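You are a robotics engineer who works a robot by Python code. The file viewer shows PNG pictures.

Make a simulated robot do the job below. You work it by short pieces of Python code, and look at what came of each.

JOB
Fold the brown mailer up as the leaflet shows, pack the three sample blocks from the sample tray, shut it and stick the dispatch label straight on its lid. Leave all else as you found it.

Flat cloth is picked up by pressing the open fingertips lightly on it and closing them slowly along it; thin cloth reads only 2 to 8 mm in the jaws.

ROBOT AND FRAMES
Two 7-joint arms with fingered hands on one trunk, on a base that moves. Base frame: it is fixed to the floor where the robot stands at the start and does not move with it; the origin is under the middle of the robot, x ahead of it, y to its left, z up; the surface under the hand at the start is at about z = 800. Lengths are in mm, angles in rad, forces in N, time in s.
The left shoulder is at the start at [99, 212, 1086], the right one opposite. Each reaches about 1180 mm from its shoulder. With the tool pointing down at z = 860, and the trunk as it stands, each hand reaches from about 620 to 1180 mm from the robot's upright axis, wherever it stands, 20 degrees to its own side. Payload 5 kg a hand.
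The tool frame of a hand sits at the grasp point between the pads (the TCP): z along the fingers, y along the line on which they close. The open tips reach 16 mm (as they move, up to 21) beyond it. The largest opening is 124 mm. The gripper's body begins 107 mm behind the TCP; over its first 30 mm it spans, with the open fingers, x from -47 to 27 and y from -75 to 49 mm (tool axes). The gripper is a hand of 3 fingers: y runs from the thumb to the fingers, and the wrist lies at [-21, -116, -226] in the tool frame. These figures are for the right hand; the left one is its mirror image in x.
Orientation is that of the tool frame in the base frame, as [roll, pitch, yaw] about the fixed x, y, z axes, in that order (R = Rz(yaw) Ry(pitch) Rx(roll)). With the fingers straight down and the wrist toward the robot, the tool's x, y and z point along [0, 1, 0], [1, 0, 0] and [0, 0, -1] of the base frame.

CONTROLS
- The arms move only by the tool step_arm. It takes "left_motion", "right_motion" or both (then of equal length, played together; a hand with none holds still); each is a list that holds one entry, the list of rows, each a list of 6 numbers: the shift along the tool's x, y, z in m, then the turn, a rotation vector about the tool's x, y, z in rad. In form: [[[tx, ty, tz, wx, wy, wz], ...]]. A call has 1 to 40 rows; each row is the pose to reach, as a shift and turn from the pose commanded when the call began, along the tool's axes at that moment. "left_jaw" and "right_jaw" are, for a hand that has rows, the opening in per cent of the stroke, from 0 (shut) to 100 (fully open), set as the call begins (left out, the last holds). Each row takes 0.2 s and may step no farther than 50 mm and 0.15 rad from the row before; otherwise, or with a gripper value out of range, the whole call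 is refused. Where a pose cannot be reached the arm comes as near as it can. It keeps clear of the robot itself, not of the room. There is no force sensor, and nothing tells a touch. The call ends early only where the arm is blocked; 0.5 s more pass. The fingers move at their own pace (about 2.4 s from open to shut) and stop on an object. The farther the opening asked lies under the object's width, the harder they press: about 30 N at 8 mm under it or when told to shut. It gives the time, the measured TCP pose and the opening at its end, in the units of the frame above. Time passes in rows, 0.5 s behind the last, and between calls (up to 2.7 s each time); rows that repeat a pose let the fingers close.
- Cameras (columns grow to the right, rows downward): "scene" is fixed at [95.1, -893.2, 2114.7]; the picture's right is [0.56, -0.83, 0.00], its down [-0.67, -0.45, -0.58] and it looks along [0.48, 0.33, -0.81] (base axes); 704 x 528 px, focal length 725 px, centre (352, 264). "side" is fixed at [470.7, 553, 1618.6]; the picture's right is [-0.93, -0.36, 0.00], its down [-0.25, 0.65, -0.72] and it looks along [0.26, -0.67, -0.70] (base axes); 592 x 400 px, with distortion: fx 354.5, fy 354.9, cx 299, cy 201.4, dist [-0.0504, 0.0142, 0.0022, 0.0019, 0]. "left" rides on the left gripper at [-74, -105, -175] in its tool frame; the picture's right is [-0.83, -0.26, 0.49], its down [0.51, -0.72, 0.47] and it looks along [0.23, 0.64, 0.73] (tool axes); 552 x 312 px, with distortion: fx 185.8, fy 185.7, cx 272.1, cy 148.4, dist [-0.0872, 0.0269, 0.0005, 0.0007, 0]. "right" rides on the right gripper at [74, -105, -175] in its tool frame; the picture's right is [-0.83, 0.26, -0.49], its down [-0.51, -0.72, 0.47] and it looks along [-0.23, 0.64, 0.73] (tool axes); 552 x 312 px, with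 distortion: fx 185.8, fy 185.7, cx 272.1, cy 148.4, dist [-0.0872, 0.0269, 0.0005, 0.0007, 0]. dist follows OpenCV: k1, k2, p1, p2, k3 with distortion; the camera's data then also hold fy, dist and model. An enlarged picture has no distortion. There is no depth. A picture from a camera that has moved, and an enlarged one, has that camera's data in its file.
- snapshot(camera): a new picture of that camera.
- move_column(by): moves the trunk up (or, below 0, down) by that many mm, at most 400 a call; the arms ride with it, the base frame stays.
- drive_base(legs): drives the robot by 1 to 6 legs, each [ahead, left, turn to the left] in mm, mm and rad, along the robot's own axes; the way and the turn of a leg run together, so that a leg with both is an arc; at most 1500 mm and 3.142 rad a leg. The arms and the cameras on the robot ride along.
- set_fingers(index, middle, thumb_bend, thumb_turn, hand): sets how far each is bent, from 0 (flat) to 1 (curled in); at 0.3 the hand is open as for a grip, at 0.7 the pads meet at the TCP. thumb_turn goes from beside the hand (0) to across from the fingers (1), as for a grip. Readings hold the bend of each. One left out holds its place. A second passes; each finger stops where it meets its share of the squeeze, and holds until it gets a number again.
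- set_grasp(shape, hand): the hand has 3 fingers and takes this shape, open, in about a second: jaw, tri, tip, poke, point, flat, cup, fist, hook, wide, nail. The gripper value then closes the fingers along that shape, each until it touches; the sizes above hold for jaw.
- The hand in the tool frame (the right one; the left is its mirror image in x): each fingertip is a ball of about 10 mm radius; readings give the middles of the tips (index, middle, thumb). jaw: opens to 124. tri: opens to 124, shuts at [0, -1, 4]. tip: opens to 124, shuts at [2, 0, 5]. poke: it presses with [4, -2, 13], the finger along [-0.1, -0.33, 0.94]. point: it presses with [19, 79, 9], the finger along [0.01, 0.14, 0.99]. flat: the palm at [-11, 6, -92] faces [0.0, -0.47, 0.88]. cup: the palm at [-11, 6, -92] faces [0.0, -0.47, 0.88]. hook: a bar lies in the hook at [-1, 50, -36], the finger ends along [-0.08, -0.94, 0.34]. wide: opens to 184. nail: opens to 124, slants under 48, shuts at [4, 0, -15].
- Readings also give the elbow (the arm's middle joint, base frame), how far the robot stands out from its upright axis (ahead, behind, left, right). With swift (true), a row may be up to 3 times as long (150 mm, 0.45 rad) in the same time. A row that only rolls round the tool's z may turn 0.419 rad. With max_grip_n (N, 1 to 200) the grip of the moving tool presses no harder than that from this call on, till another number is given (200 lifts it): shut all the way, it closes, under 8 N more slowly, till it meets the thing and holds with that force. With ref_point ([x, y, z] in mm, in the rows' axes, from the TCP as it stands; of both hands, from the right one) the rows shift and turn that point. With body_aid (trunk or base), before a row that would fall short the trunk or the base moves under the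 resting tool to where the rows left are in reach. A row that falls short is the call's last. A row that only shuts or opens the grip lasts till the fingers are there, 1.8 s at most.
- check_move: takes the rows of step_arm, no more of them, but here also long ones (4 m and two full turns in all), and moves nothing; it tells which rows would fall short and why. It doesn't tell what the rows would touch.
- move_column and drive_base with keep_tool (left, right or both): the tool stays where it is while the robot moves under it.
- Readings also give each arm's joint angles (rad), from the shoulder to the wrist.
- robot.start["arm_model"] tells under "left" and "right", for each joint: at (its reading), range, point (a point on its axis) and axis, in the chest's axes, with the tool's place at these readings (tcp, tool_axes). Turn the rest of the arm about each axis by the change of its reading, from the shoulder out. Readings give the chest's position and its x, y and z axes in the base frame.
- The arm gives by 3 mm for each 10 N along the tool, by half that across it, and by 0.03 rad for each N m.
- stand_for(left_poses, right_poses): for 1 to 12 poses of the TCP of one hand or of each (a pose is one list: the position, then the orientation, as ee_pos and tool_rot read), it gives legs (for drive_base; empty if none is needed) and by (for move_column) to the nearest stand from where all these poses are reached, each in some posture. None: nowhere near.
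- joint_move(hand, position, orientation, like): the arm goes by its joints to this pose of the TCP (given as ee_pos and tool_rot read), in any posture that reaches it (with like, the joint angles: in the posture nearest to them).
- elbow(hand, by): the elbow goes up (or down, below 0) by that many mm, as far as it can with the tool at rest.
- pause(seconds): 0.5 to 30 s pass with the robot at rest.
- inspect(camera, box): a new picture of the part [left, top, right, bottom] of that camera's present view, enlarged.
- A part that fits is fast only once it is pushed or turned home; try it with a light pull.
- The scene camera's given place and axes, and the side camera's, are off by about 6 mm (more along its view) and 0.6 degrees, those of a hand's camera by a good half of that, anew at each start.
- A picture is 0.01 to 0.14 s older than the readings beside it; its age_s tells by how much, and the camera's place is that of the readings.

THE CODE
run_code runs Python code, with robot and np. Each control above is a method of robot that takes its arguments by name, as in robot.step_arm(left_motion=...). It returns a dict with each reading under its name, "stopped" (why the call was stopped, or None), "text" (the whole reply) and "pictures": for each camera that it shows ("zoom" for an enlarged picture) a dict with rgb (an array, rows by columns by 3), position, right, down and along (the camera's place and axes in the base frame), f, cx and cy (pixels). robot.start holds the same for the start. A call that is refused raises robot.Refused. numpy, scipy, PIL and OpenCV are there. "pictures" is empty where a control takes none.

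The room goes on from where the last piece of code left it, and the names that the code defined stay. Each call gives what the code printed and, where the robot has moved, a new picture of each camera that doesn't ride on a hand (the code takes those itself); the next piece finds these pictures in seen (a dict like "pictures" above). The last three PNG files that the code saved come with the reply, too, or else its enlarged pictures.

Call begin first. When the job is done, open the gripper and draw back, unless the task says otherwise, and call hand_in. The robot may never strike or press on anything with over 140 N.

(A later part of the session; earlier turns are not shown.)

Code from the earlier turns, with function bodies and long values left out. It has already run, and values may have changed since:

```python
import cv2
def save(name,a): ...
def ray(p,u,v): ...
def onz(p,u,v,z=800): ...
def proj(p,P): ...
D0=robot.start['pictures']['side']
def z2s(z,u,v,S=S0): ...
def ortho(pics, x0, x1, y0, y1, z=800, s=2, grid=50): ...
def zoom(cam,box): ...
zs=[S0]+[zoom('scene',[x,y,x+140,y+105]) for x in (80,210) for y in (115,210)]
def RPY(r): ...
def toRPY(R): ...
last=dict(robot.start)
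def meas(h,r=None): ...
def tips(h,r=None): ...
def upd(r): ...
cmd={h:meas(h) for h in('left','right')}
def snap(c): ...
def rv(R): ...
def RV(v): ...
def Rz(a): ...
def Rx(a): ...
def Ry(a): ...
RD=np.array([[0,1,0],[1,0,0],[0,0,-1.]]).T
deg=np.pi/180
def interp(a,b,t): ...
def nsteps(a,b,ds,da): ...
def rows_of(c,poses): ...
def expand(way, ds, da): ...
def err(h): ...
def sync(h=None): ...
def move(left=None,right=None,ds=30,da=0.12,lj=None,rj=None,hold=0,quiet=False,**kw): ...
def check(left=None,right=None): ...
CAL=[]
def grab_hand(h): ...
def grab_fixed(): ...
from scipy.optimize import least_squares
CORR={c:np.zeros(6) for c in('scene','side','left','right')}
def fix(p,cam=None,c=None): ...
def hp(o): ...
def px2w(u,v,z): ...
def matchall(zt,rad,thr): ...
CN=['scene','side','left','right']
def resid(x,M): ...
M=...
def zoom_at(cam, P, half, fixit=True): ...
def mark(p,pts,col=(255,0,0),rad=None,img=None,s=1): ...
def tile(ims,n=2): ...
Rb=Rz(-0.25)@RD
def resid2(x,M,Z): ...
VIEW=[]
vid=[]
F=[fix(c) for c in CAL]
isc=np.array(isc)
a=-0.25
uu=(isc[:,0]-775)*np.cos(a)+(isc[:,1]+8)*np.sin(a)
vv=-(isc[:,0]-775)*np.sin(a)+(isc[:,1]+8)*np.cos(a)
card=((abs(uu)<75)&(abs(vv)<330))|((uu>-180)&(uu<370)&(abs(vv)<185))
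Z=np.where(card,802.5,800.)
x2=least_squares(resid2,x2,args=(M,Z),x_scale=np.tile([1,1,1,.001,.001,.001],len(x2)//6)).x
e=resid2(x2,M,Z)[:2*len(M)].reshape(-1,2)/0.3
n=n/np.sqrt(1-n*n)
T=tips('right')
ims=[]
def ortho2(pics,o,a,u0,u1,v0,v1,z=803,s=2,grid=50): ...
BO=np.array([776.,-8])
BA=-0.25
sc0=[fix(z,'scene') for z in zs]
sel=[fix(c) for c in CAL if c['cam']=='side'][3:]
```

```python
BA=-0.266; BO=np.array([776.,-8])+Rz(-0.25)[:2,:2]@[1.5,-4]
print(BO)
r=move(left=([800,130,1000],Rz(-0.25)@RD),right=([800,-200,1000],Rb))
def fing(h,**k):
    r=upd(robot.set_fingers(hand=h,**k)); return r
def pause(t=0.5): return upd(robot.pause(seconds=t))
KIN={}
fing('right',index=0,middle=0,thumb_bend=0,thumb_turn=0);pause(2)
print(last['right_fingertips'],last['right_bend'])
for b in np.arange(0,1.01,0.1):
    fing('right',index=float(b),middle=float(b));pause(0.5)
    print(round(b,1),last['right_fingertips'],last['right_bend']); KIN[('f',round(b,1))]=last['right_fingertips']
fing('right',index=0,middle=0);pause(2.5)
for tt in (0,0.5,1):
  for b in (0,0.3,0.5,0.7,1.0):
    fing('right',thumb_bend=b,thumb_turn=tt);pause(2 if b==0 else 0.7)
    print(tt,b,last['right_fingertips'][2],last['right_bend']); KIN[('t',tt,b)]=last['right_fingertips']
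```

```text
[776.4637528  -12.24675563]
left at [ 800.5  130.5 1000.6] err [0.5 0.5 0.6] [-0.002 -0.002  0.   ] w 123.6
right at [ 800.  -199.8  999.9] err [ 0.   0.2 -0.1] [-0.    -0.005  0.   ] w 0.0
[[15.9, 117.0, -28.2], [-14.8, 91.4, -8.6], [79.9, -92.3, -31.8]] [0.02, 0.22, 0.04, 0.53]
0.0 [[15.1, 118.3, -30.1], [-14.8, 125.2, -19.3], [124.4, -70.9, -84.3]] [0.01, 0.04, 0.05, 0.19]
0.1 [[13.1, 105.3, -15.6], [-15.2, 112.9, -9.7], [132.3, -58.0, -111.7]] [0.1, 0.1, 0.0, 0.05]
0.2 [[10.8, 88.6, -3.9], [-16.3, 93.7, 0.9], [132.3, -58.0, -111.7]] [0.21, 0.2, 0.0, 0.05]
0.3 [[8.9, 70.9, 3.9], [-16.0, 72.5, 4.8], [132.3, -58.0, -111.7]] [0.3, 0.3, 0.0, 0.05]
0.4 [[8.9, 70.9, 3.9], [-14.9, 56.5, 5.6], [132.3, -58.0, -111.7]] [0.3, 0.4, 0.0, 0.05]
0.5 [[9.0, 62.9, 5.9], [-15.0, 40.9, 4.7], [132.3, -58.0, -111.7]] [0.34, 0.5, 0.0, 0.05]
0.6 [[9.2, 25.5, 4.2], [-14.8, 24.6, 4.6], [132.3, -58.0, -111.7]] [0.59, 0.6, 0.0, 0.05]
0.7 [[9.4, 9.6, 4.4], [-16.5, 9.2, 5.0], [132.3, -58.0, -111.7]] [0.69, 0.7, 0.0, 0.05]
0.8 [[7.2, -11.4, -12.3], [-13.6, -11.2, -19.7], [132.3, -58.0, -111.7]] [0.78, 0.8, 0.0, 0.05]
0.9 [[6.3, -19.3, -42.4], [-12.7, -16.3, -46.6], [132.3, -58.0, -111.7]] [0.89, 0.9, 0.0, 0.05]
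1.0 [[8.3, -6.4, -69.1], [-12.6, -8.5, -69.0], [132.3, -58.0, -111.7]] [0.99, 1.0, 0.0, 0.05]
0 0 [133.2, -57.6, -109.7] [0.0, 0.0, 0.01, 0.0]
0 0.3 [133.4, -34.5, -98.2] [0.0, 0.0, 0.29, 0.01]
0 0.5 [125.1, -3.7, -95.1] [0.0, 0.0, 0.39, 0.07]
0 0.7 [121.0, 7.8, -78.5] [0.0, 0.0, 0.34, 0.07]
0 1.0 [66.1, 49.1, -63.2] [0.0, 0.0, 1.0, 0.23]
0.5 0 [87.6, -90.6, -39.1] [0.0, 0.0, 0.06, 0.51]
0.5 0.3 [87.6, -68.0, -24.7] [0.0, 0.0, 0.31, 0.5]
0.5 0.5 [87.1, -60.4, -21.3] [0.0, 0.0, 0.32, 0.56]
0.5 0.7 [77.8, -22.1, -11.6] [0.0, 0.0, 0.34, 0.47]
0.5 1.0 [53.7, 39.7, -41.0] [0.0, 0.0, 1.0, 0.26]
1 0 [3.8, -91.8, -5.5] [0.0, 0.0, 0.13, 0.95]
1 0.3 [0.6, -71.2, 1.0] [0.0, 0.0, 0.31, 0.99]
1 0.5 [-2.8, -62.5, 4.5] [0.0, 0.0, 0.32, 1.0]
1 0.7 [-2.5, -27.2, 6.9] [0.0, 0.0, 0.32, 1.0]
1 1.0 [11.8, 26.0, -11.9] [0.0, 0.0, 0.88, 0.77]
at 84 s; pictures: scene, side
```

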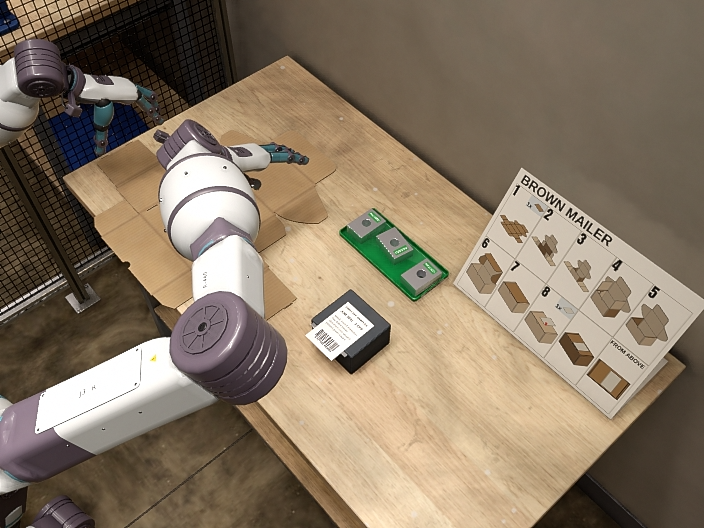

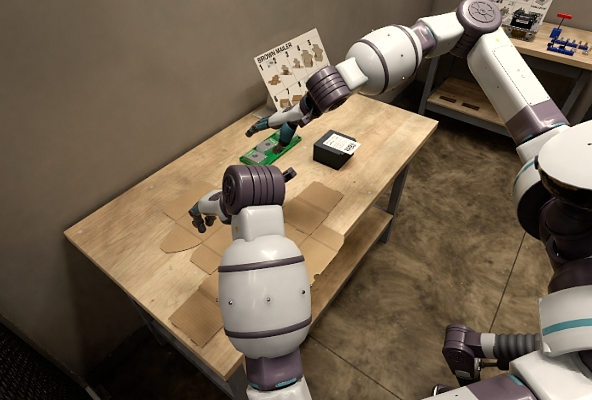

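```python
def frame(x=None,y=None,z=None,first='z'):
    v={'x':x,'y':y,'z':z}; a=np.array(v[first],float); a/=np.linalg.norm(a)
    o=[k for k in v if v[k] is not None and k!=first][0]
    b=np.array(v[o],float); b-=a*(a@b); b/=np.linalg.norm(b); d={first:a,o:b}
    if 'x' not in d: d['x']=np.cross(d['y'],d['z'])
    if 'y' not in d: d['y']=np.cross(d['z'],d['x'])
    if 'z' not in d: d['z']=np.cross(d['x'],d['y'])
    return np.stack([d['x'],d['y'],d['z']],1)
pp=np.array([820,-150,1000.]); Rv=frame(x=D0['position']-pp-[0,0,0],y=[1,-0.1,0],first='x')
print(check(left=([800,260,950],Rz(-0.1)@RD),right=(pp,Rv))[:300])
r=move(left=([830,260,950],Rz(-0.1)@RD),right=(pp,Rv)); print(last['left_elbow'])
def profile(h,cam,xp=8,s=2.6,yr=(-170,160),zr=(-290,40)):
    p,R=meas(h); z=zoom_at(cam,p+R@[0,-10,-110],260); z2=zoom_at(cam,p+R@[0,20,-50],150)
    # plane coords: up=-z_tool, left=-y_tool
    A=np.array([[0,0,-1],[0,-1,0],[-1,0,0.]]); Q=[]
    for zz in (z,z2):
        q=dict(zz); q['position']=A@R.T@(zz['position']-p)
        for k in('right','down','along'): q[k]=A@R.T@zz[k]
        Q.append(q)
    im=ortho(Q,-zr[1],-zr[0],-yr[1],-yr[0],z=-xp,s=s,grid=20)
    for t in last[h+'_fingertips']: cv2.circle(im,(int((t[1]-yr[0])*s),int((t[2]-zr[0])*s)),int(10*s),(255,0,0),1)
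    return im
fing('right',index=0,middle=1,thumb_bend=1,thumb_turn=1);pause(3); print(last['right_fingertips'],last['right_bend'])
i1=profile('right','side')
upd(robot.set_grasp(shape='jaw',hand='right'));pause(2.5); print(last['right_fingertips'],last['right_bend'])
i2=profile('right','side')
upd(robot.set_grasp(shape='nail',hand='right'));move(right=cmd['right'],rj=30,hold=12); print(last['right_fingertips'],last['right_bend'])
i3=profile('right','side')
save('a.png',i1);save('b.png',i2);save('c.png',i3)
```

```text
every row is in reach
left fingertips at the last pose, as now bent (base frame): [[870.0, 244.0, 946.0], [873.0, 269.0, 945.0], [728.0, 268.0, 948.0]]
right fingertips at the last pose, as now bent (base frame): [[922.0, -134.0, 1067.0], [946.0, -149.0, 1046.0], [839.0, -143.0, 1025.0]]
left at [831.1 259.9 950. ] err [ 1.1 -0.1  0. ] [-0.005  0.001 -0.004] w 123.6
right at [ 819.2 -150.3  999.8] err [-0.8 -0.3 -0.2] [ 0.     0.    -0.001] w 67.1
[426.1, 530.4, 939.8]
[[16.6, 118.7, -31.0], [-13.5, -21.9, -52.1], [15.7, 43.1, -41.9]] [0.0, 0.92, 1.0, 0.92]
[[7.9, 71.1, 4.4], [-14.0, 71.8, 4.7], [-0.3, -73.0, 2.0]] [0.31, 0.3, 0.33, 0.97]
right at [ 819.5 -149.4 1003. ] err [-0.5  0.6  3. ] [ 0.001  0.002 -0.003] w 37.3
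[[4.3, 28.3, -14.9], [-12.1, -3.7, -57.5], [3.2, -30.5, -16.0]] [0.7, 0.93, 0.5, 1.0]
at 99 s; pictures: scene, side, a.png, b.png, c.png
```

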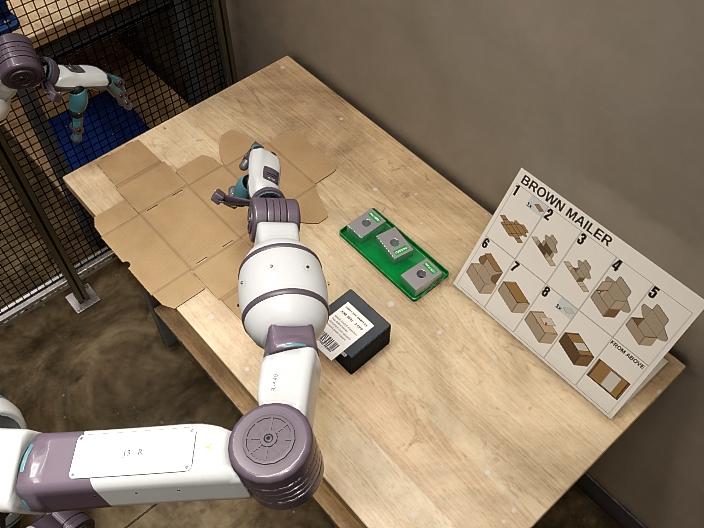

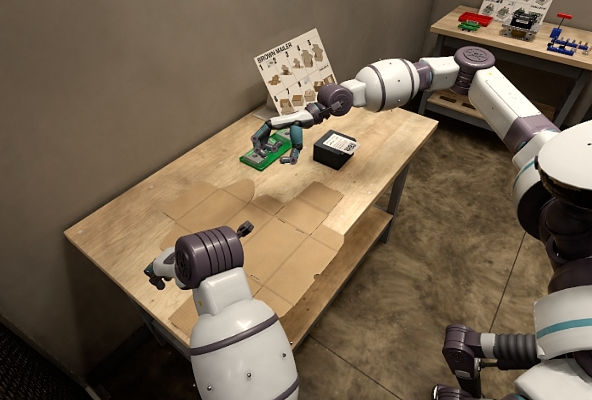

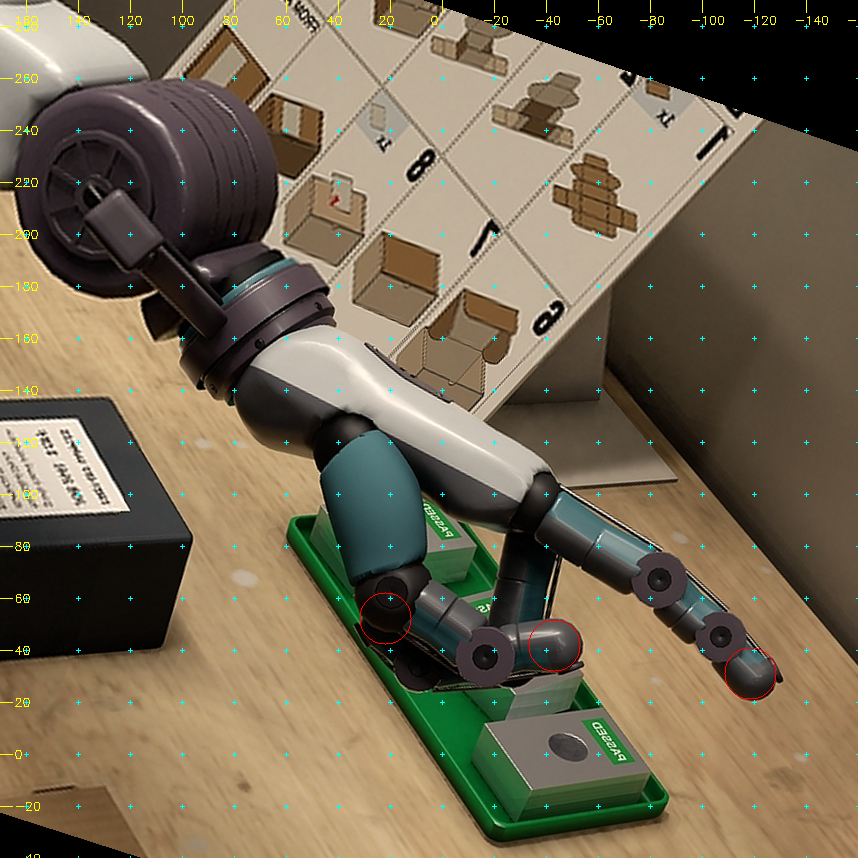

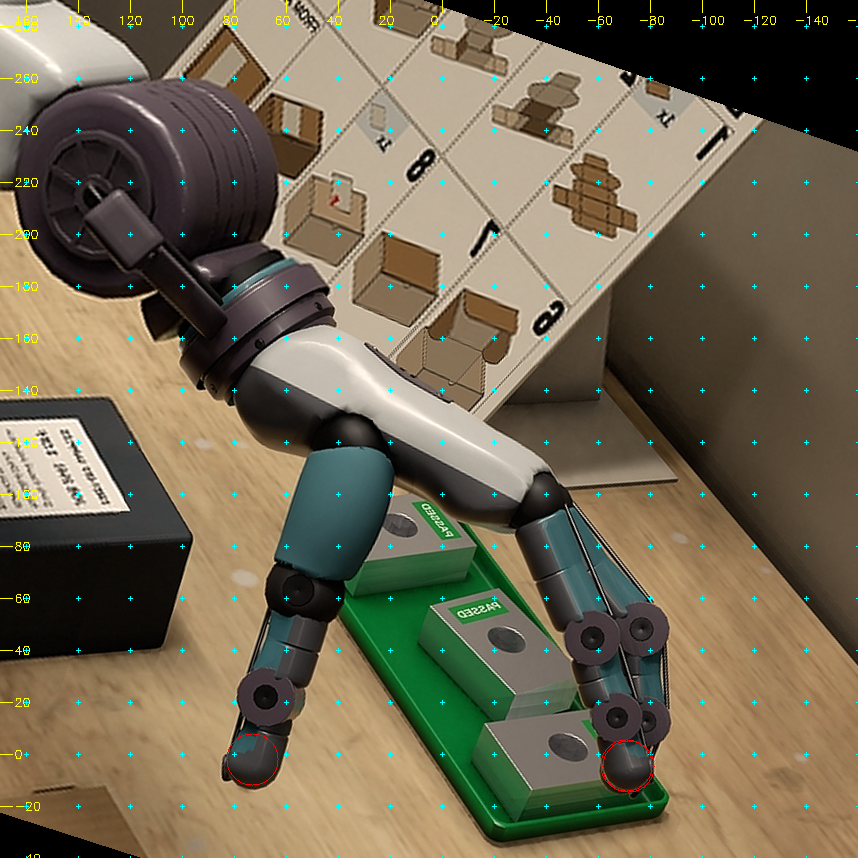

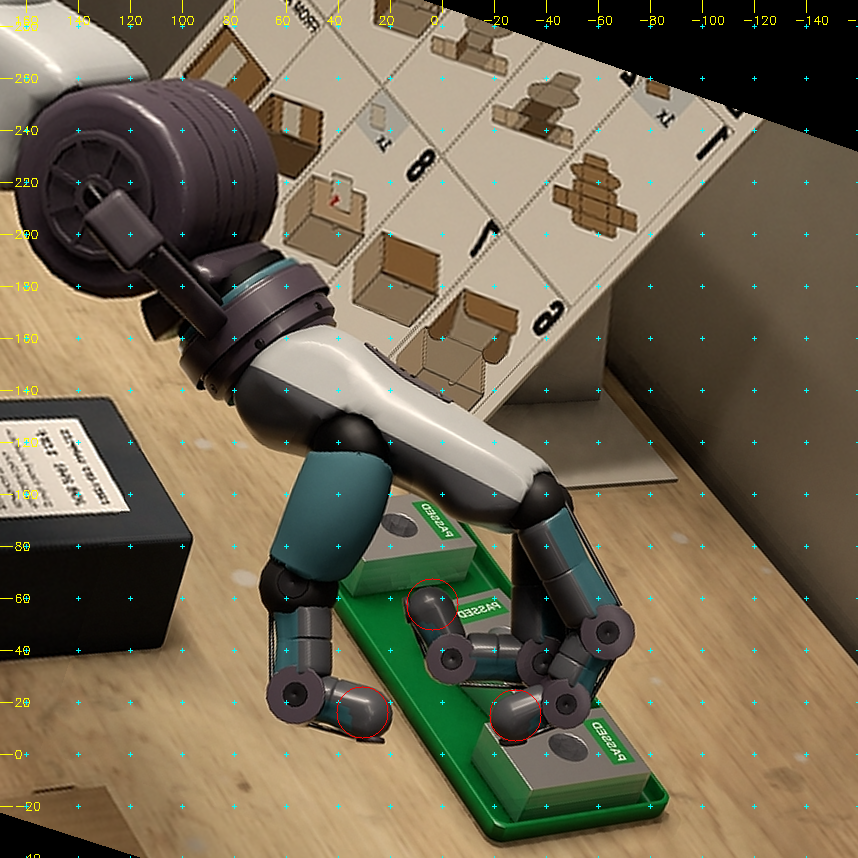

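```python
def H4(R=np.eye(3),t=(0,0,0)):
    M_=np.eye(4);M_[:3,:3]=R;M_[:3,3]=t;return M_
# each panel: parent, hinge origin (parent frame), yaw of outward axis, polygon in own frame (x outward, y along the hinge)
def earp(s): return [(0,-48.5*s),(59,-48*s),(63,-44*s),(63,35*s),(38,47*s),(0,48.5*s)]
def wingp(s): return [(0,-62*s),(12,-61*s),(30,-55*s),(50,-44.5*s),(72,-28*s),(94,-8*s),(94,20*s),(86,29*s),(0,58*s)]
PAN={'base':(None,(0,0),0,[(-67,-108),(67,-108),(67,108),(-67,108)]),
 'front':('base',(-67,0),np.pi,[(0,-106),(102,-106),(102,106),(0,106)]),
 'back':('base',(67,0),0,[(0,-106),(103,-106),(103,106),(0,106)]),
 'eFL':('front',(52,-105),-np.pi/2,earp(1)),'eFR':('front',(52,105),np.pi/2,earp(-1)),
 'eBL':('back',(52,105),np.pi/2,earp(-1)),'eBR':('back',(52,-105),-np.pi/2,earp(1)),
 'lid':('back',(103,0),0,[(0,-98),(130,-98),(130,98),(0,98)]),
 'wL':('lid',(65,97),np.pi/2,wingp(-1)),'wR':('lid',(65,-97),-np.pi/2,wingp(1)),
 'tuck':('lid',(130,0),0,[(0,-93),(60,-93),(73,-87),(80,-73),(80,73),(73,87),(60,93),(0,93)]),
 'oL':('base',(0,108),np.pi/2,[(0,-68),(104,-68),(104,68),(0,68)]),'oR':('base',(0,-108),-np.pi/2,[(0,-68),(104,-68),(104,68),(0,68)]),
 'sL':('oL',(104,0),0,[(0,-64),(6,-64),(6,64),(0,64)]),'sR':('oR',(104,0),0,[(0,-64),(6,-64),(6,64),(0,64)]),
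 'iL':('sL',(6,0),0,[(0,-64),(102,-61),(102,61),(0,64)]),'iR':('sR',(6,0),0,[(0,-64),(102,-61),(102,61),(0,64)])}
ANG={k:0. for k in PAN}
BOX={'x':BO[0],'y':BO[1],'a':BA,'z':801.}
def frames(A=None,B=None):
    A={**ANG,**(A or {})};B={**BOX,**(B or {})}; T={}
    for k,(par,o,yw,poly) in PAN.items():
        if par is None: T[k]=H4(Rz(B['a'])@Ry(B.get('pitch',0))@Rx(B.get('roll',0)),(B['x'],B['y'],B['z']))
        else: T[k]=T[par]@H4(Rz(yw)@Ry(-A[k]*deg),(o[0],o[1],0))
    return T
def ppt(k,x,y,z=0,A=None,B=None): return (frames(A,B)[k]@[x,y,z,1])[:3]
def polys(A=None,B=None):
    T=frames(A,B); return {k:(np.c_[np.array(PAN[k][3],float),np.zeros(len(PAN[k][3])),np.ones(len(PAN[k][3]))]@T[k].T)[:,:3] for k in PAN}
def W(u,v,z): return np.array([BOX['x'],BOX['y'],800])+Rz(BOX['a'])@[u,v,z]
def Wd(u,v,z): return Rz(BOX['a'])@np.array([u,v,z],float)
def Bx(P): return (np.array(P,float)-[BOX['x'],BOX['y'],800])@Rz(BOX['a'])
def overlay(p,A=None,B=None,s=1,only=None,col=(0,255,255),tp=True):
    im=cv2.resize(p['rgb'],None,fx=s,fy=s,interpolation=cv2.INTER_CUBIC); im0=im.copy()
    for k,P_ in polys(A,B).items():
        if only and k not in only: continue
        Q=np.vstack([np.linspace(P_[i],P_[(i+1)%len(P_)],8) for i in range(len(P_))])
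        d=(Q-p['position'])@p['along']
        uv=(proj(p,Q)+0.5)*s-0.5
        off=np.hypot((Q-p['position'])@p['right'],(Q-p['position'])@p['down'])/np.maximum(d,1e-3)
        for i in range(len(Q)-1):
            if d[i]>20 and d[i+1]>20 and off[i]<3 and off[i+1]<3: cv2.line(im,tuple((uv[i]*4).astype(int).tolist()),tuple((uv[i+1]*4).astype(int).tolist()),col,1,cv2.LINE_AA,2)
    im=cv2.addWeighted(im,0.6,im0,0.4,0)
    if tp:
        for h in cmd: mark(p,tips(h),img=im,s=s)
    return im
PICS={}
def look(P=None,half=230,cams=('scene','side'),name='a.png',ov=True,halfh=None,**k):
    P=W(0,0,50) if P is None else P; ims=[]
    for c in cams:
        z=zoom_at(c,P,half if (c in('scene','side') or halfh is None) else halfh); PICS[c]=z
        s={'scene':1.15,'side':1.37,'left':1.47,'right':1.47}[c]
        ims.append(overlay(z,s=s,**k) if ov else cv2.resize(z['rgb'],None,fx=s,fy=s,interpolation=cv2.INTER_CUBIC))
    save(name,tile(ims))
look(W(80,0,0),360)
```

```text
at 99 s; pictures: a.png
```

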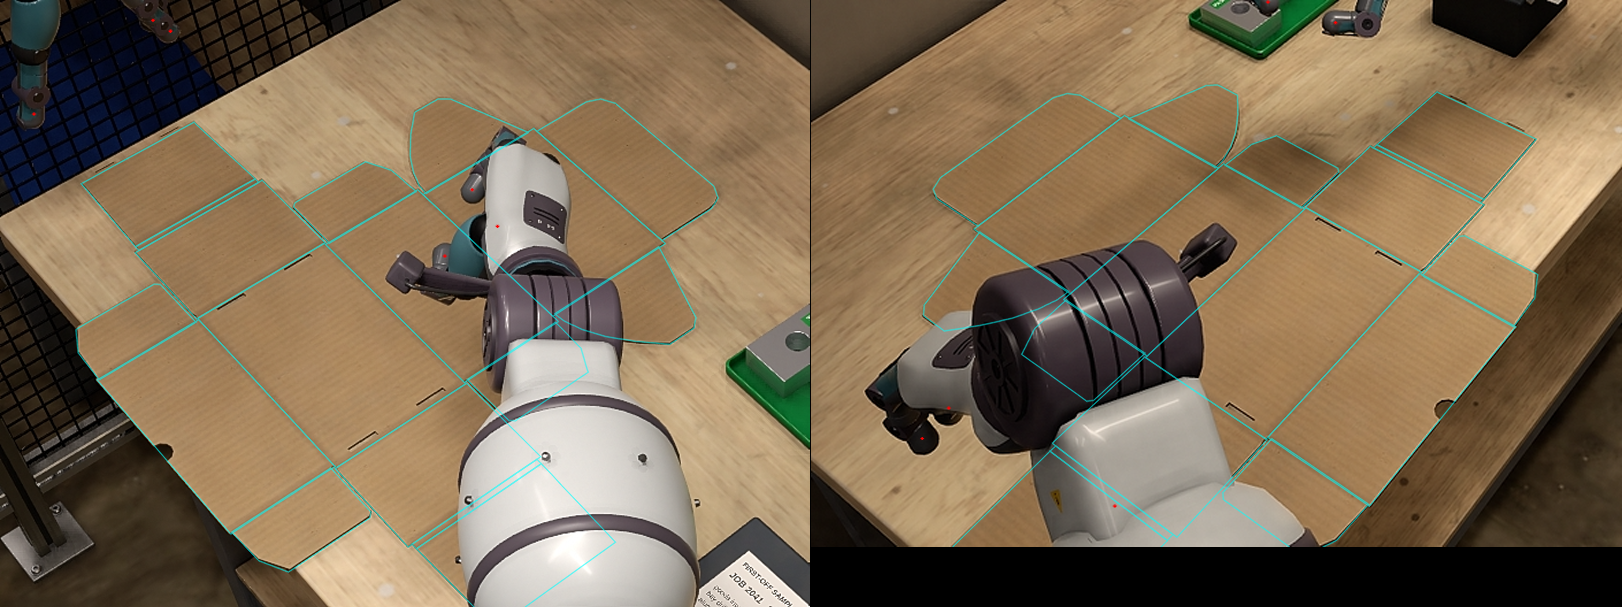

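```python
def finger_pts(tip,k):
    tip=np.array(tip,float); K0=np.array([39,-99.]) if k==0 else np.array([41,-101.]); L=np.array([54.4,32.5,18.3])*(1 if k==0 else 1.05)
    def f(q):
        a=np.array([q[0],q[0]+q[1],q[0]+1.85*q[1]]); return K0+np.cumsum(L[:,None]*np.c_[np.cos(a),np.sin(a)],0)
    q=least_squares(lambda q:f(q)[2]-tip[1:],[1,0.6],bounds=([0,0],[2.2,1.8])).x; J=f(q)
    x0=5 if k==0 else -17
    return np.array([[x0,*K0],[x0+(tip[0]-x0)*.5,*J[0]],[x0+(tip[0]-x0)*.8,*J[1]],tip])
def thumb_pts(tip):
    tip=np.array(tip,float); B=np.array([12,-35,-118.]); d=tip-B; n=np.linalg.norm(d); e=d/n
    out=np.array([0,-1,0.3]); out-=e*(e@out); out/=np.linalg.norm(out)
    bul=np.sqrt(max(0,127**2-n*n))*0.42
    return np.array([B,B+d*0.45+out*bul*0.95,B+d*0.82+out*bul*0.75,tip])
_HC={}
def hand_spheres(h,ft=None):
    ft=np.array(ft if ft is not None else last[h+'_fingertips'],float).copy()
    key=(h,tuple(np.round(ft.ravel())))
    if key in _HC: return _HC[key]
    if h=='left': ft[:,0]*=-1
    S=[];N=[]
    def cap(a,b,r0,r1,name):
        a=np.array(a,float);b=np.array(b,float);n=max(2,int(np.linalg.norm(b-a)/6)+1)
        for t in np.linspace(0,1,n): S.append([*(a+(b-a)*t),r0+(r1-r0)*t]);N.append(name)
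    for k,nm in((0,'index'),(1,'middle')):
        J=finger_pts(ft[k],k); cap(J[0],J[1],11,12,nm+'1');cap(J[1],J[2],12,11,nm+'2');cap(J[2],J[3],11,10,nm+'3')
    J=thumb_pts(ft[2]); cap(J[0],J[1],19,16,'thumb1');cap(J[1],J[2],13,12,'thumb2');cap(J[2],J[3],12,10,'thumb3')
    cap((3,28,-102),(0,-52,-138),16,24,'palm');cap((-20,28,-102),(-20,-52,-138),16,24,'palm')
    cap((-21,-68,-162),(-21,-80,-178),36,36,'flange');cap((-36,-116,-226),(-6,-116,-226),52,52,'wrist')
    cap((76,-112,-183),(15,-85,-165),22,10,'cam')
    S=np.array(S)
    if h=='left': S[:,0]*=-1
    _HC[key]=(S,np.array(N)); return _HC[key]
def dist_poly(P,T,poly):
    Q=(P-T[:3,3])@T[:3,:3]; poly=np.array(poly,float); a=poly;b=np.roll(poly,-1,0)
    ab=b-a; t=np.clip(((Q[:,None,:2]-a)*ab).sum(2)/(ab*ab).sum(1),0,1)
    de=np.linalg.norm(Q[:,None,:2]-(a+t[...,None]*ab),axis=2).min(1)
    cr=ab[:,0]*(Q[:,None,1]-a[:,1])-ab[:,1]*(Q[:,None,0]-a[:,0]); ins=(cr>=0).all(1)|(cr<=0).all(1)
    return np.hypot(np.where(ins,0,de),Q[:,2])
def wsph(h,pose,ft=None):
    S,N=hand_spheres(h,ft); return pose[0]+S[:,:3]@pose[1].T,S[:,3],N
TAB0=np.array([776.,-8]);TABA=-0.257
def tabuv(P): return (np.atleast_2d(P)[:,:2]-TAB0)@Rz(TABA)[:2,:2]
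def clear(h,pose,A=None,B=None,ft=None,lim=12,other=None,oft=None,skip=()):
    C,Rr,N=wsph(h,pose,ft); T=frames(A,B); out=[]
    for k in PAN:
        if k in skip: continue
        d=dist_poly(C,T[k],PAN[k][3])-Rr-0.8; i=d.argmin()
        if d[i]<lim: out.append(f'{k}:{N[i]}:{d[i]:.0f}')
    uv=tabuv(C); d=np.linalg.norm(np.c_[np.maximum(0,-150-uv[:,0]),np.maximum(0,uv[:,1]-325),np.maximum(0,C[:,2]-800)],axis=1)-Rr; i=d.argmin()
    if d[i]<lim: out.append(f'TABLE:{N[i]}:{d[i]:.0f}')
    if other is not None:
        C2,R2,N2=wsph('left' if h=='right' else 'right',other,oft)
        d=np.linalg.norm(C[:,None]-C2,axis=2)-Rr[:,None]-R2; i,j=np.unravel_index(d.argmin(),d.shape)
        if d[i,j]<40: out.append(f'HAND:{N[i]}-{N2[j]}:{d[i,j]:.0f}')
    return ' '.join(out)
def OR(yaw=0,pitch=0,roll=0):
    # box-frame orientation: yaw (deg) of the tool's y from +u; pitch>0 raises the fingers' heading (wrist goes down); roll about heading
    return Rz(BOX['a']+yaw*deg)@Rx(roll*deg)@Ry(-pitch*deg)@RD
def at(P,R,t): return (np.array(P,float)-R@np.array(t,float),R)
FLAT_L=[[-16,118.7,-31],[15,127,-22],[-15,43,-42]]
JAW_R=[[8.1,70.4,4.6],[-15.6,72,5.1],[-0.2,-72.2,2.7]]
hold=(W(35,0,17),OR(90))
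for pit in (0,15,30):
    R_=OR(0,pit); print('pitch',pit)
    for th in (0,30,60,90,125):
        P_=ppt('front',93 if th==0 else 85,-35,-11,A={'front':th}); ps=at(P_,R_,FLAT_L[1])
        print(th,Bx(P_).round(),clear('left',ps,A={'front':th},ft=FLAT_L,other=hold,oft=JAW_R))
    P_=ppt('front',93,-35,-14); ps=at(P_,R_,FLAT_L[1])
    print(check(left=[(ps[0]+[0,0,200],R_),ps])[:400])
print(check(right=[(hold[0]+[0,0,100],hold[1]),hold])[:300], clear('right',hold,A={'front':125},ft=JAW_R))
```

```text
pitch 0
0 [-160.   35.  -10.] front:middle3:-9 TABLE:middle3:-2
30 [-146.   35.   34.] front:index3:-6
60 [-119.   35.   69.] front:middle3:0
90 [-78.  35.  86.] front:middle3:0
125 [-27.  35.  77.] front:middle3:0 HAND:middle3-index1:37
left hand would fall short: row 1, 2 (row 1: joint 4 at its end (1 is at the shoulder); short by 39.0 mm and 0.017 rad; the last pose is in reach with the trunk moved by 100.0 mm; with body_aid the robot looks for a place from which the rows are in reach)
left fingertips at the last pose, as now bent (base frame): [[571.0, 55.0, 761.0], [579.0, 79.0, 760.0], [436.0, 101.0, 763.0]]
pitch 15
0 [-160.   35.  -10.] front:index3:-6 TABLE:middle3:-2
30 [-146.   35.   34.] front:index3:-1
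60 [-119.   35.   69.] front:middle3:0
90 [-78.  35.  86.] front:middle3:0
125 [-27.  35.  77.] front:middle3:0 HAND:middle3-index1:37
left hand would fall short: row 1, 2 (row 1: joint 4 at its end (1 is at the shoulder); short by 96.0 mm and 0.07 rad; the last pose is in reach with the trunk moved by 100.0 mm; with body_aid the robot looks for a place from which the rows are in reach)
left fingertips at the last pose, as now bent (base frame): [[579.0, 53.0, 747.0], [587.0, 77.0, 747.0], [448.0, 98.0, 712.0]]
pitch 30
0 [-160.   35.  -10.] front:index3:-3 TABLE:middle3:-2
30 [-146.   35.   34.] front:middle3:0
60 [-119.   35.   69.] front:middle3:0
90 [-78.  35.  86.] front:middle3:0
125 [-27.  35.  77.] front:middle3:0 HAND:middle3-index1:37
left hand would fall short: row 1, 2 (row 1: joint 4 at its end (1 is at the shoulder); short by 118.0 mm and 0.192 rad; the last pose is in reach with the trunk moved by 50.0 mm; with body_aid the robot looks for a place from which the rows are in reach)
left fingertips at the last pose, as now bent (base frame): [[591.0, 50.0, 736.0], [599.0, 74.0, 736.0], [473.0, 91.0, 667.0]]
every row is in reach
right fingertips at the last pose, as now bent (base frame): [[814.0, 7.0, 833.0], [822.0, -28.0, 875.0], [799.0, -49.0, 834.0]] base:middle3:0 back:middle3:9 TABLE:middle3:2
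at 99 s; pictures: scene, side
```

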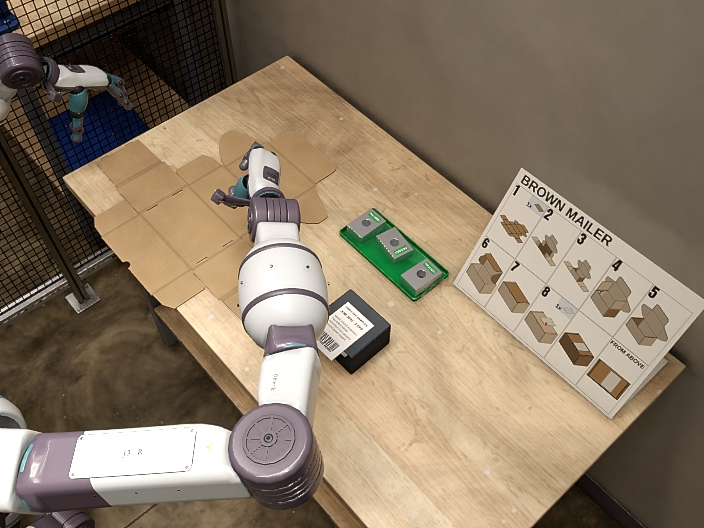

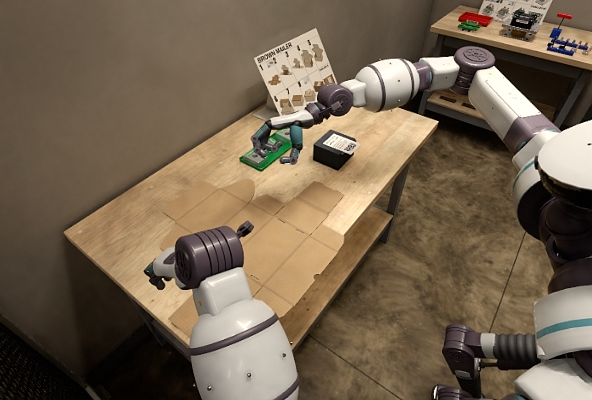

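```python
r=upd(robot.move_column(by=170)); print(r['text']); sync()
upd(robot.set_grasp(shape='jaw',hand='right'))
for pit in (0,15,30):
    R_=OR(0,pit); print('pitch',pit)
    P_=ppt('front',110,-35,-14); ps=at(P_,R_,FLAT_L[1])
    print(check(left=[(ps[0]+[0,0,100],R_),ps])[:300])
print(check(right=[(hold[0]+[0,0,100],hold[1]),hold])[:300])
```

```text
time_s: 101.5
left_ee_pos: [830.2, 260.6, 1118.8]
left_tool_rot: [3.138, 0.0, 1.471]
left_grip_width: 123.6
left_shape: jaw
left_bend: [0.3, 0.3, 0.3, 0.97]
left_fingertips: [[-9.3, 71.0, 3.9], [15.8, 71.9, 6.1], [0.3, -72.0, 2.2]]
left_joint angles: [1.473, 0.63, -0.499, 1.71, 0.78, -1.7, 0.417]
left_elbow: [423.0, 482.4, 1069.1]
right_ee_pos: [820.5, -150.4, 1170.5]
right_tool_rot: [2.768, -0.663, 2.03]
right_grip_width: 37.3
right_shape: nail
right_bend: [0.7, 0.93, 0.5, 1.0]
right_fingertips: [[4.3, 28.3, -14.9], [-12.1, -3.7, -57.5], [3.4, -28.3, -15.4]]
right_joint angles: [-0.744, 2.147, 1.152, 1.742, 2.135, -0.316, 0.323]
right_elbow: [343.2, -595.7, 1342.2]
trunk travel left (down, up): [-445.0, 118.0]
robot x, y, heading: [-2.8, 2.9, 0.005]
stands out: [928.0, 260.0, 575.0, 686.0]
chest position: [51.1, 0.6, 1260.3]
chest axes: [[0.8973, 0.0, -0.4415], [0.0, 1.0, -0.0001], [0.4415, 0.0001, 0.8973]]
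pitch 0
every row is in reach
left fingertips at the last pose, as now bent (base frame): [[553.0, 59.0, 763.0], [561.0, 83.0, 762.0], [418.0, 105.0, 766.0]]
pitch 15
every row is in reach
left fingertips at the last pose, as now bent (base frame): [[562.0, 57.0, 749.0], [569.0, 81.0, 749.0], [430.0, 102.0, 715.0]]
pitch 30
every row is in reach
left fingertips at the last pose, as now bent (base frame): [[573.0, 54.0, 739.0], [581.0, 77.0, 738.0], [455.0, 95.0, 669.0]]
right hand would fall short: row 2 (row 2: joint 1, 2 at its end (1 is at the shoulder); short by 100.0 mm and 0.0 rad; another posture of the arm reaches the last pose; with body_aid the robot looks for a place from which the rows are in reach)
right fingertips at the last pose, as now bent (base f
at 102 s; pictures: scene, side
```

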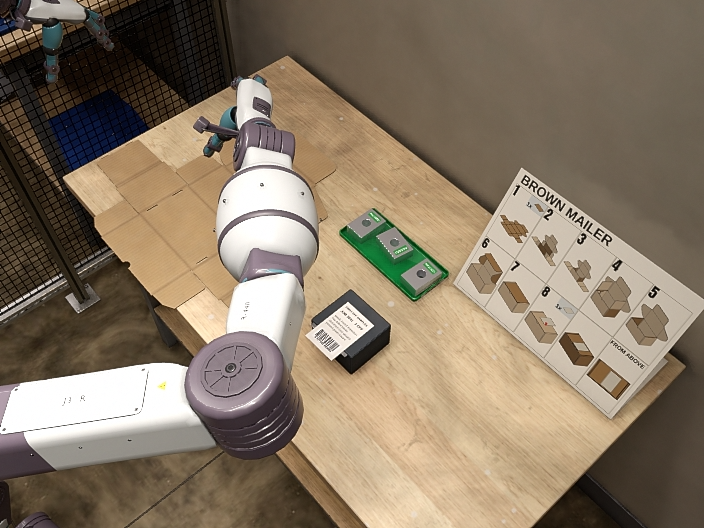

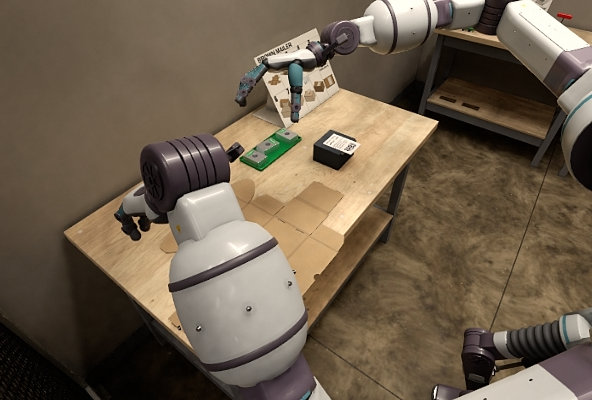

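```python
AM=robot.start['arm_model']
def fk(h,q,chest=None):
    m=AM[h]; T=np.eye(4); pts=[]
    cp=np.array(last['chest position']) if chest is None else chest[0]; CA=np.array(last['chest axes']).T if chest is None else chest[1]
    for i in range(7):
        p=np.array(m['point'][i]);a=np.array(m['axis'][i]);a/=np.linalg.norm(a); R=RV(a*(q[i]-m['at'][i]))
        pts.append(cp+CA@(T@np.r_[p,1])[:3]); T=T@H4(R,p-R@p)
    return cp+CA@(T@np.r_[m['tcp'],1])[:3], CA@T[:3,:3]@np.array(m['tool_axes']).T, np.array(pts)
for h in cmd:
    p,R,pts=fk(h,last[h+'_joint angles']); print(p-meas(h)[0],rv(R@meas(h)[1].T),pts[3]-last[h+'_elbow'])
def ik(h,pose,q0,w=0.02,ez=None):
    lo,hi=np.array(AM[h]['range']).T
    def f(q):
        p,R,pts=fk(h,q); r_=[(p-pose[0])/10,rv(R@pose[1].T)*30,(q-q0)*w]
        if ez is not None: r_.append([(pts[3][2]-ez)/300])
        return np.concatenate(r_)
    s=least_squares(f,np.clip(q0,lo+.03,hi-.03),bounds=(lo+.02,hi-.02),max_nfev=60); q=s.x; p,R,pts=fk(h,q)
    return q,np.linalg.norm(p-pose[0])+300*np.linalg.norm(rv(R@pose[1].T)),pts
np.set_printoptions(suppress=True,precision=2,linewidth=160)
for ez in (950,1050,1150,1250):
    q,e,pts=ik('right',(hold[0]+[0,0,150],hold[1]),np.array([1.2,0.7,-0.4,1.5,0.8,-1.2,0.]),ez=ez); print(q,round(e,1),pts[3],pts[5])
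```

```text
[-0.03303755 -0.61518573  0.34278306] [ 0.00190792  0.00046021 -0.00183702] [-0.52991821  0.76495757 -2.4350492 ]
[0.69603312 0.52267643 0.03241718] [0.00093917 0.00060333 0.0007759 ] [-0.241908    0.46238091  0.26230653]
[ 1.28  0.07 -0.24  1.45  0.83 -1.81 -0.77] 0.0 [ 441.8  -234.73  950.7 ] [ 800.39 -138.74 1192.53]
[ 1.5   0.44 -0.83  1.45  1.35 -1.39 -0.55] 0.0 [ 465.51 -391.31 1049.89] [ 800.39 -138.74 1192.52]
[ 1.76  0.57 -1.27  1.45  1.64 -1.12 -0.53] 0.0 [ 478.49 -440.12 1149.72] [ 800.39 -138.74 1192.52]
[ 2.03  0.59 -1.71  1.45  1.94 -0.87 -0.59] 0.0 [ 487.27 -446.94 1249.52] [ 800.39 -138.74 1192.52]
at 102 s; pictures: none, as the robot has not moved
```

```python
def jmove(h,pose,q):
    r=upd(robot.joint_move(hand=h,position=[float(v) for v in pose[0]],orientation=[float(v) for v in toRPY(pose[1])],like=[float(v) for v in q]))
    if r['stopped']: print('STOPPED',r['stopped']); sync(h)
    else: cmd[h]=(np.array(pose[0],float),pose[1])
    print(h,'err',err(h),last[h+'_joint angles'],last[h+'_elbow']); return r
tgt=(W(35,-60,260),hold[1])
q,e,pts=ik('right',tgt,np.array([1.6,0.5,-1.0,1.45,1.5,-1.3,-0.55]),ez=1150)
q0=np.array(last['right_joint angles'])
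for t in np.linspace(0,1,6):
    p,R,pts=fk('right',q0+(q-q0)*t); print(p.round(),pts[3].round())
jmove('right',tgt,q)
print(check(right=[(hold[0]+[0,0,100],hold[1]),hold])[:300])
```

```text
[ 819. -150. 1170.] [ 343. -595. 1342.]
[ 783. -448. 1187.] [ 188. -666. 1349.]
[ 706. -588. 1103.] [ 102. -690. 1240.]
[ 713. -511.  991.] [ 148. -662. 1105.]
[ 773. -293.  978.] [ 302. -584. 1058.]
[ 794.  -79. 1060.] [ 462. -468. 1150.]
Traceback (most recent call last):
  File "code19", line 12, in <module>
    jmove('right',tgt,q)
    ~~~~~^^^^^^^^^^^^^^^
  File "code19", line 3, in jmove
    r=upd(robot.joint_move(hand=h,position=[float(v) for v in pose[0]],orientation=[float(v) for v in toRPY(pose[1])],like=[float(v) for v in q]))
          ~~~~~~~~~~~~~~~~^^^^^^^^^^^^^^^^^^^^^^^^^^^^^^^^^^^^^^^^^^^^^^^^^^^^^^^^^^^^^^^^^^^^^^^^^^^^^^^^^^^^^^^^^^^^^^^^^^^^^^^^^^^^^^^^^^^^^^^
Refused: it found no way there; nothing moved
at 103 s; pictures: scene, side
```

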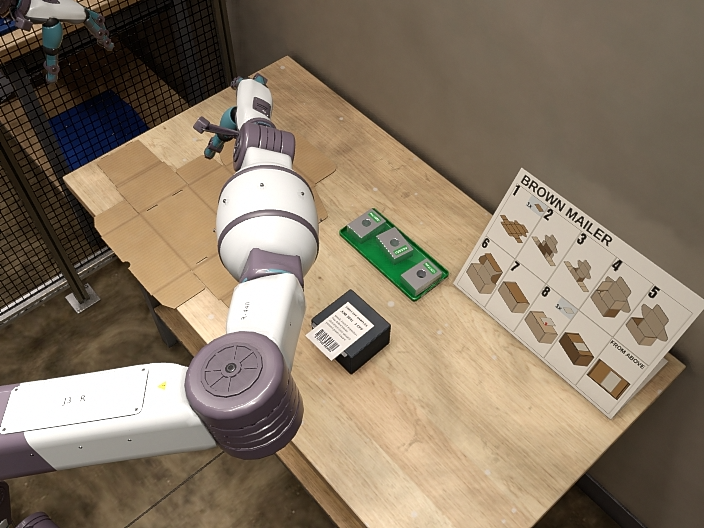

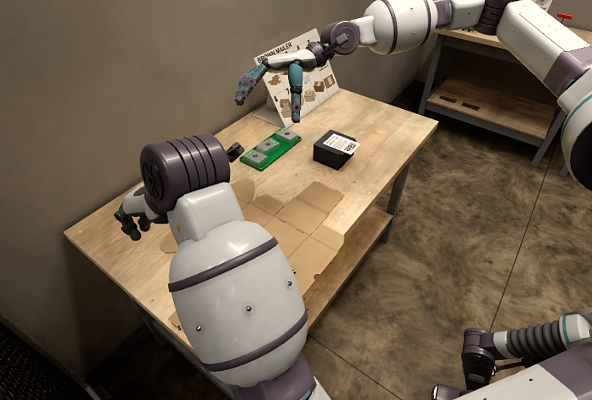

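```python
for t in (0.2,0.4,0.6,0.8,1.0):
    qq=q0+(q-q0)*t; p,R,pts=fk('right',qq)
    if t<1: p=p+[-40,0,40]
    else: p,R=tgt
    jmove('right',(p,R),qq)
print(check(right=[(hold[0]+[0,0,100],hold[1]),hold])[:300])
```

```text
right err (array([-0.39, -1.01, -1.18]), array([0., 0., 0.])) [-0.122, 1.756, 0.742, 1.775, 1.927, -0.66, 0.257] [150.9, -677.0, 1326.7]
right err (array([-0.5 , -0.33, -0.16]), array([-0., -0., -0.])) [0.173, 1.389, 0.572, 1.737, 1.749, -0.949, 0.093] [80.0, -683.3, 1174.5]
right err (array([-0.08, -0.61, -0.63]), array([-0.,  0.,  0.])) [0.51, 1.323, 0.072, 1.719, 1.878, -0.923, -0.127] [111.7, -679.2, 1132.4]
right err (array([-0.53, -0.01, -0.  ]), array([-0.,  0.,  0.])) [1.189, 0.997, -0.527, 1.696, 1.723, -1.161, -0.257] [276.4, -603.4, 1061.0]
right err (array([-0.76,  1.74, -0.2 ]), array([-0.,  0., -0.])) [1.707, 0.613, -0.983, 1.524, 1.58, -1.375, -0.499] [466.0, -460.1, 1138.4]
every row is in reach
right fingertips at the last pose, as now bent (base frame): [[820.0, 49.0, 813.0], [845.0, 44.0, 812.0], [791.0, -91.0, 815.0]]
at 115 s; pictures: scene, side
```

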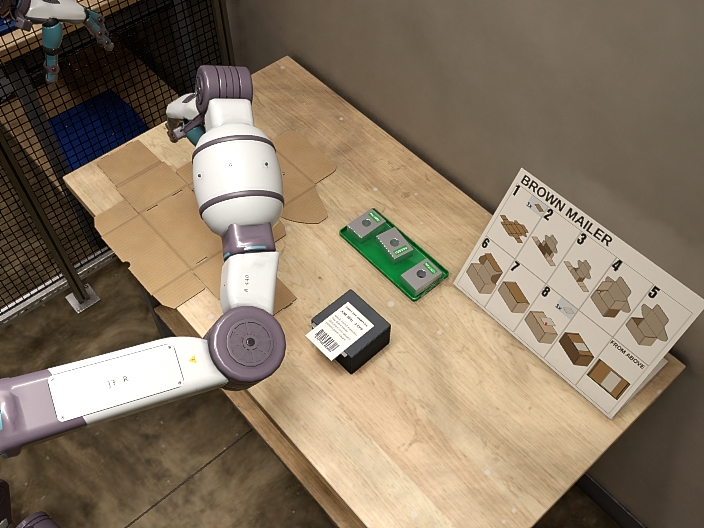

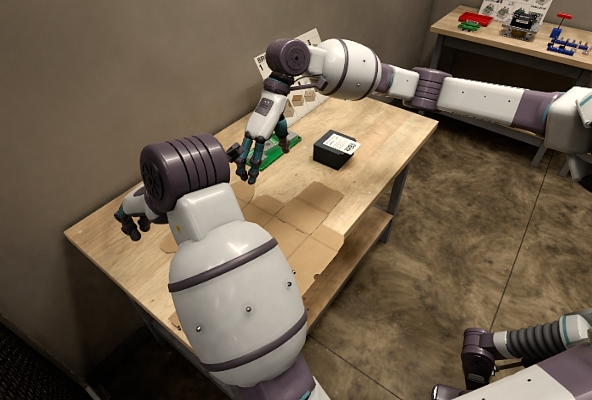

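```python
upd(robot.set_grasp(shape='flat',hand='left'));pause(1.5); print(last['left_fingertips'],last['left_bend'])
RL=OR(0,25); tl=np.array(last['left_fingertips'])
def ltip(P,R=None,t=None): return at(P,RL if R is None else R,tmid if t is None else t)
tmid=tl[1].copy()
way=[ltip(W(-200,50,200)),ltip(W(-200,50,40))]
print(check(left=way)[:200])
move(left=way); print(last['left_elbow'],last['left_joint angles'])
def touch(h,d,step=1.5,n=15,thr=1.0,extra=0,verbose=False):
    # advance along d until the fingertips give way or the arm lags
    d=np.array(d,float);d/=np.linalg.norm(d); f0=np.array(last[h+'_fingertips']); e0=0
    for i in range(n):
        move(**{h:(cmd[h][0]+d*step,cmd[h][1])},quiet=True)
        df=np.linalg.norm(np.array(last[h+'_fingertips'])-f0,axis=1); e=-(err(h)[0]@d)
        if verbose: print(Bx(cmd[h][0]),df,round(e,1))
        if df.max()>thr or e>2.6: break
    else: print('no touch')
    if extra: move(**{h:(cmd[h][0]+d*extra,cmd[h][1])},quiet=True)
    df=np.linalg.norm(np.array(last[h+'_fingertips'])-f0,axis=1)
    print(h,'touch: tips',Bx(tips(h)).round(1).tolist(),'give',df,'lag',err(h)[0])
hold=(W(35,0,17),OR(90,1))
move(right=[(hold[0]+[0,0,60],hold[1])]); move(right=[(hold[0]+[0,0,6],hold[1])],ds=15)
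touch('right',[0,0,-1],verbose=True,n=8)
look(W(-60,0,30),260,cams=('scene','side','left','right'),halfh=200)
```

```text
[[-15.2, 114.9, -24.9], [15.0, 126.6, -19.0], [-51.3, 68.3, -57.4]] [0.01, 0.01, 0.7, 0.0]
left hand would fall short: row 1, 2 (row 1: joint 4 at its end (1 is at the shoulder); short by 118.0 mm and 0.14 rad; another posture of the arm reaches the last pose; with body_aid the robot looks 
left at [586.6 145.8 985.3] err [ 96.9  43.7 216. ] [0.02 0.12 0.05] w 0.2
[229.5, 534.3, 933.5] [0.843, 0.78, -0.471, 2.513, 0.403, -1.475, 0.742]
right at [810.2 -21.4 875.3] err [-0.   0.  -1.7] [-0.  0.  0.] w 122.3
right at [809.6 -21.5 821.8] err [-0.6 -0.1 -1.2] [ 0. -0.  0.] w 122.3
[35.  -0.  21.5] [0. 0. 0.] -0.2
[35. -0. 20.] [0. 0. 0.] -0.0
[35.  -0.  18.5] [0. 0. 0.] 0.7
[35. -0. 17.] [0. 0. 0.] -0.1
[35.  -0.  15.5] [0. 0. 0.] 1.3
[35. -0. 14.] [0. 0. 0.] 2.8
right touch: tips [[26.8, 72.0, 14.5], [50.9, 72.1, 13.6], [35.3, -71.6, 13.0]] give [0. 0. 0.] lag [0.07 0.05 2.8 ]
at 125 s; pictures: scene, side, a.png
```

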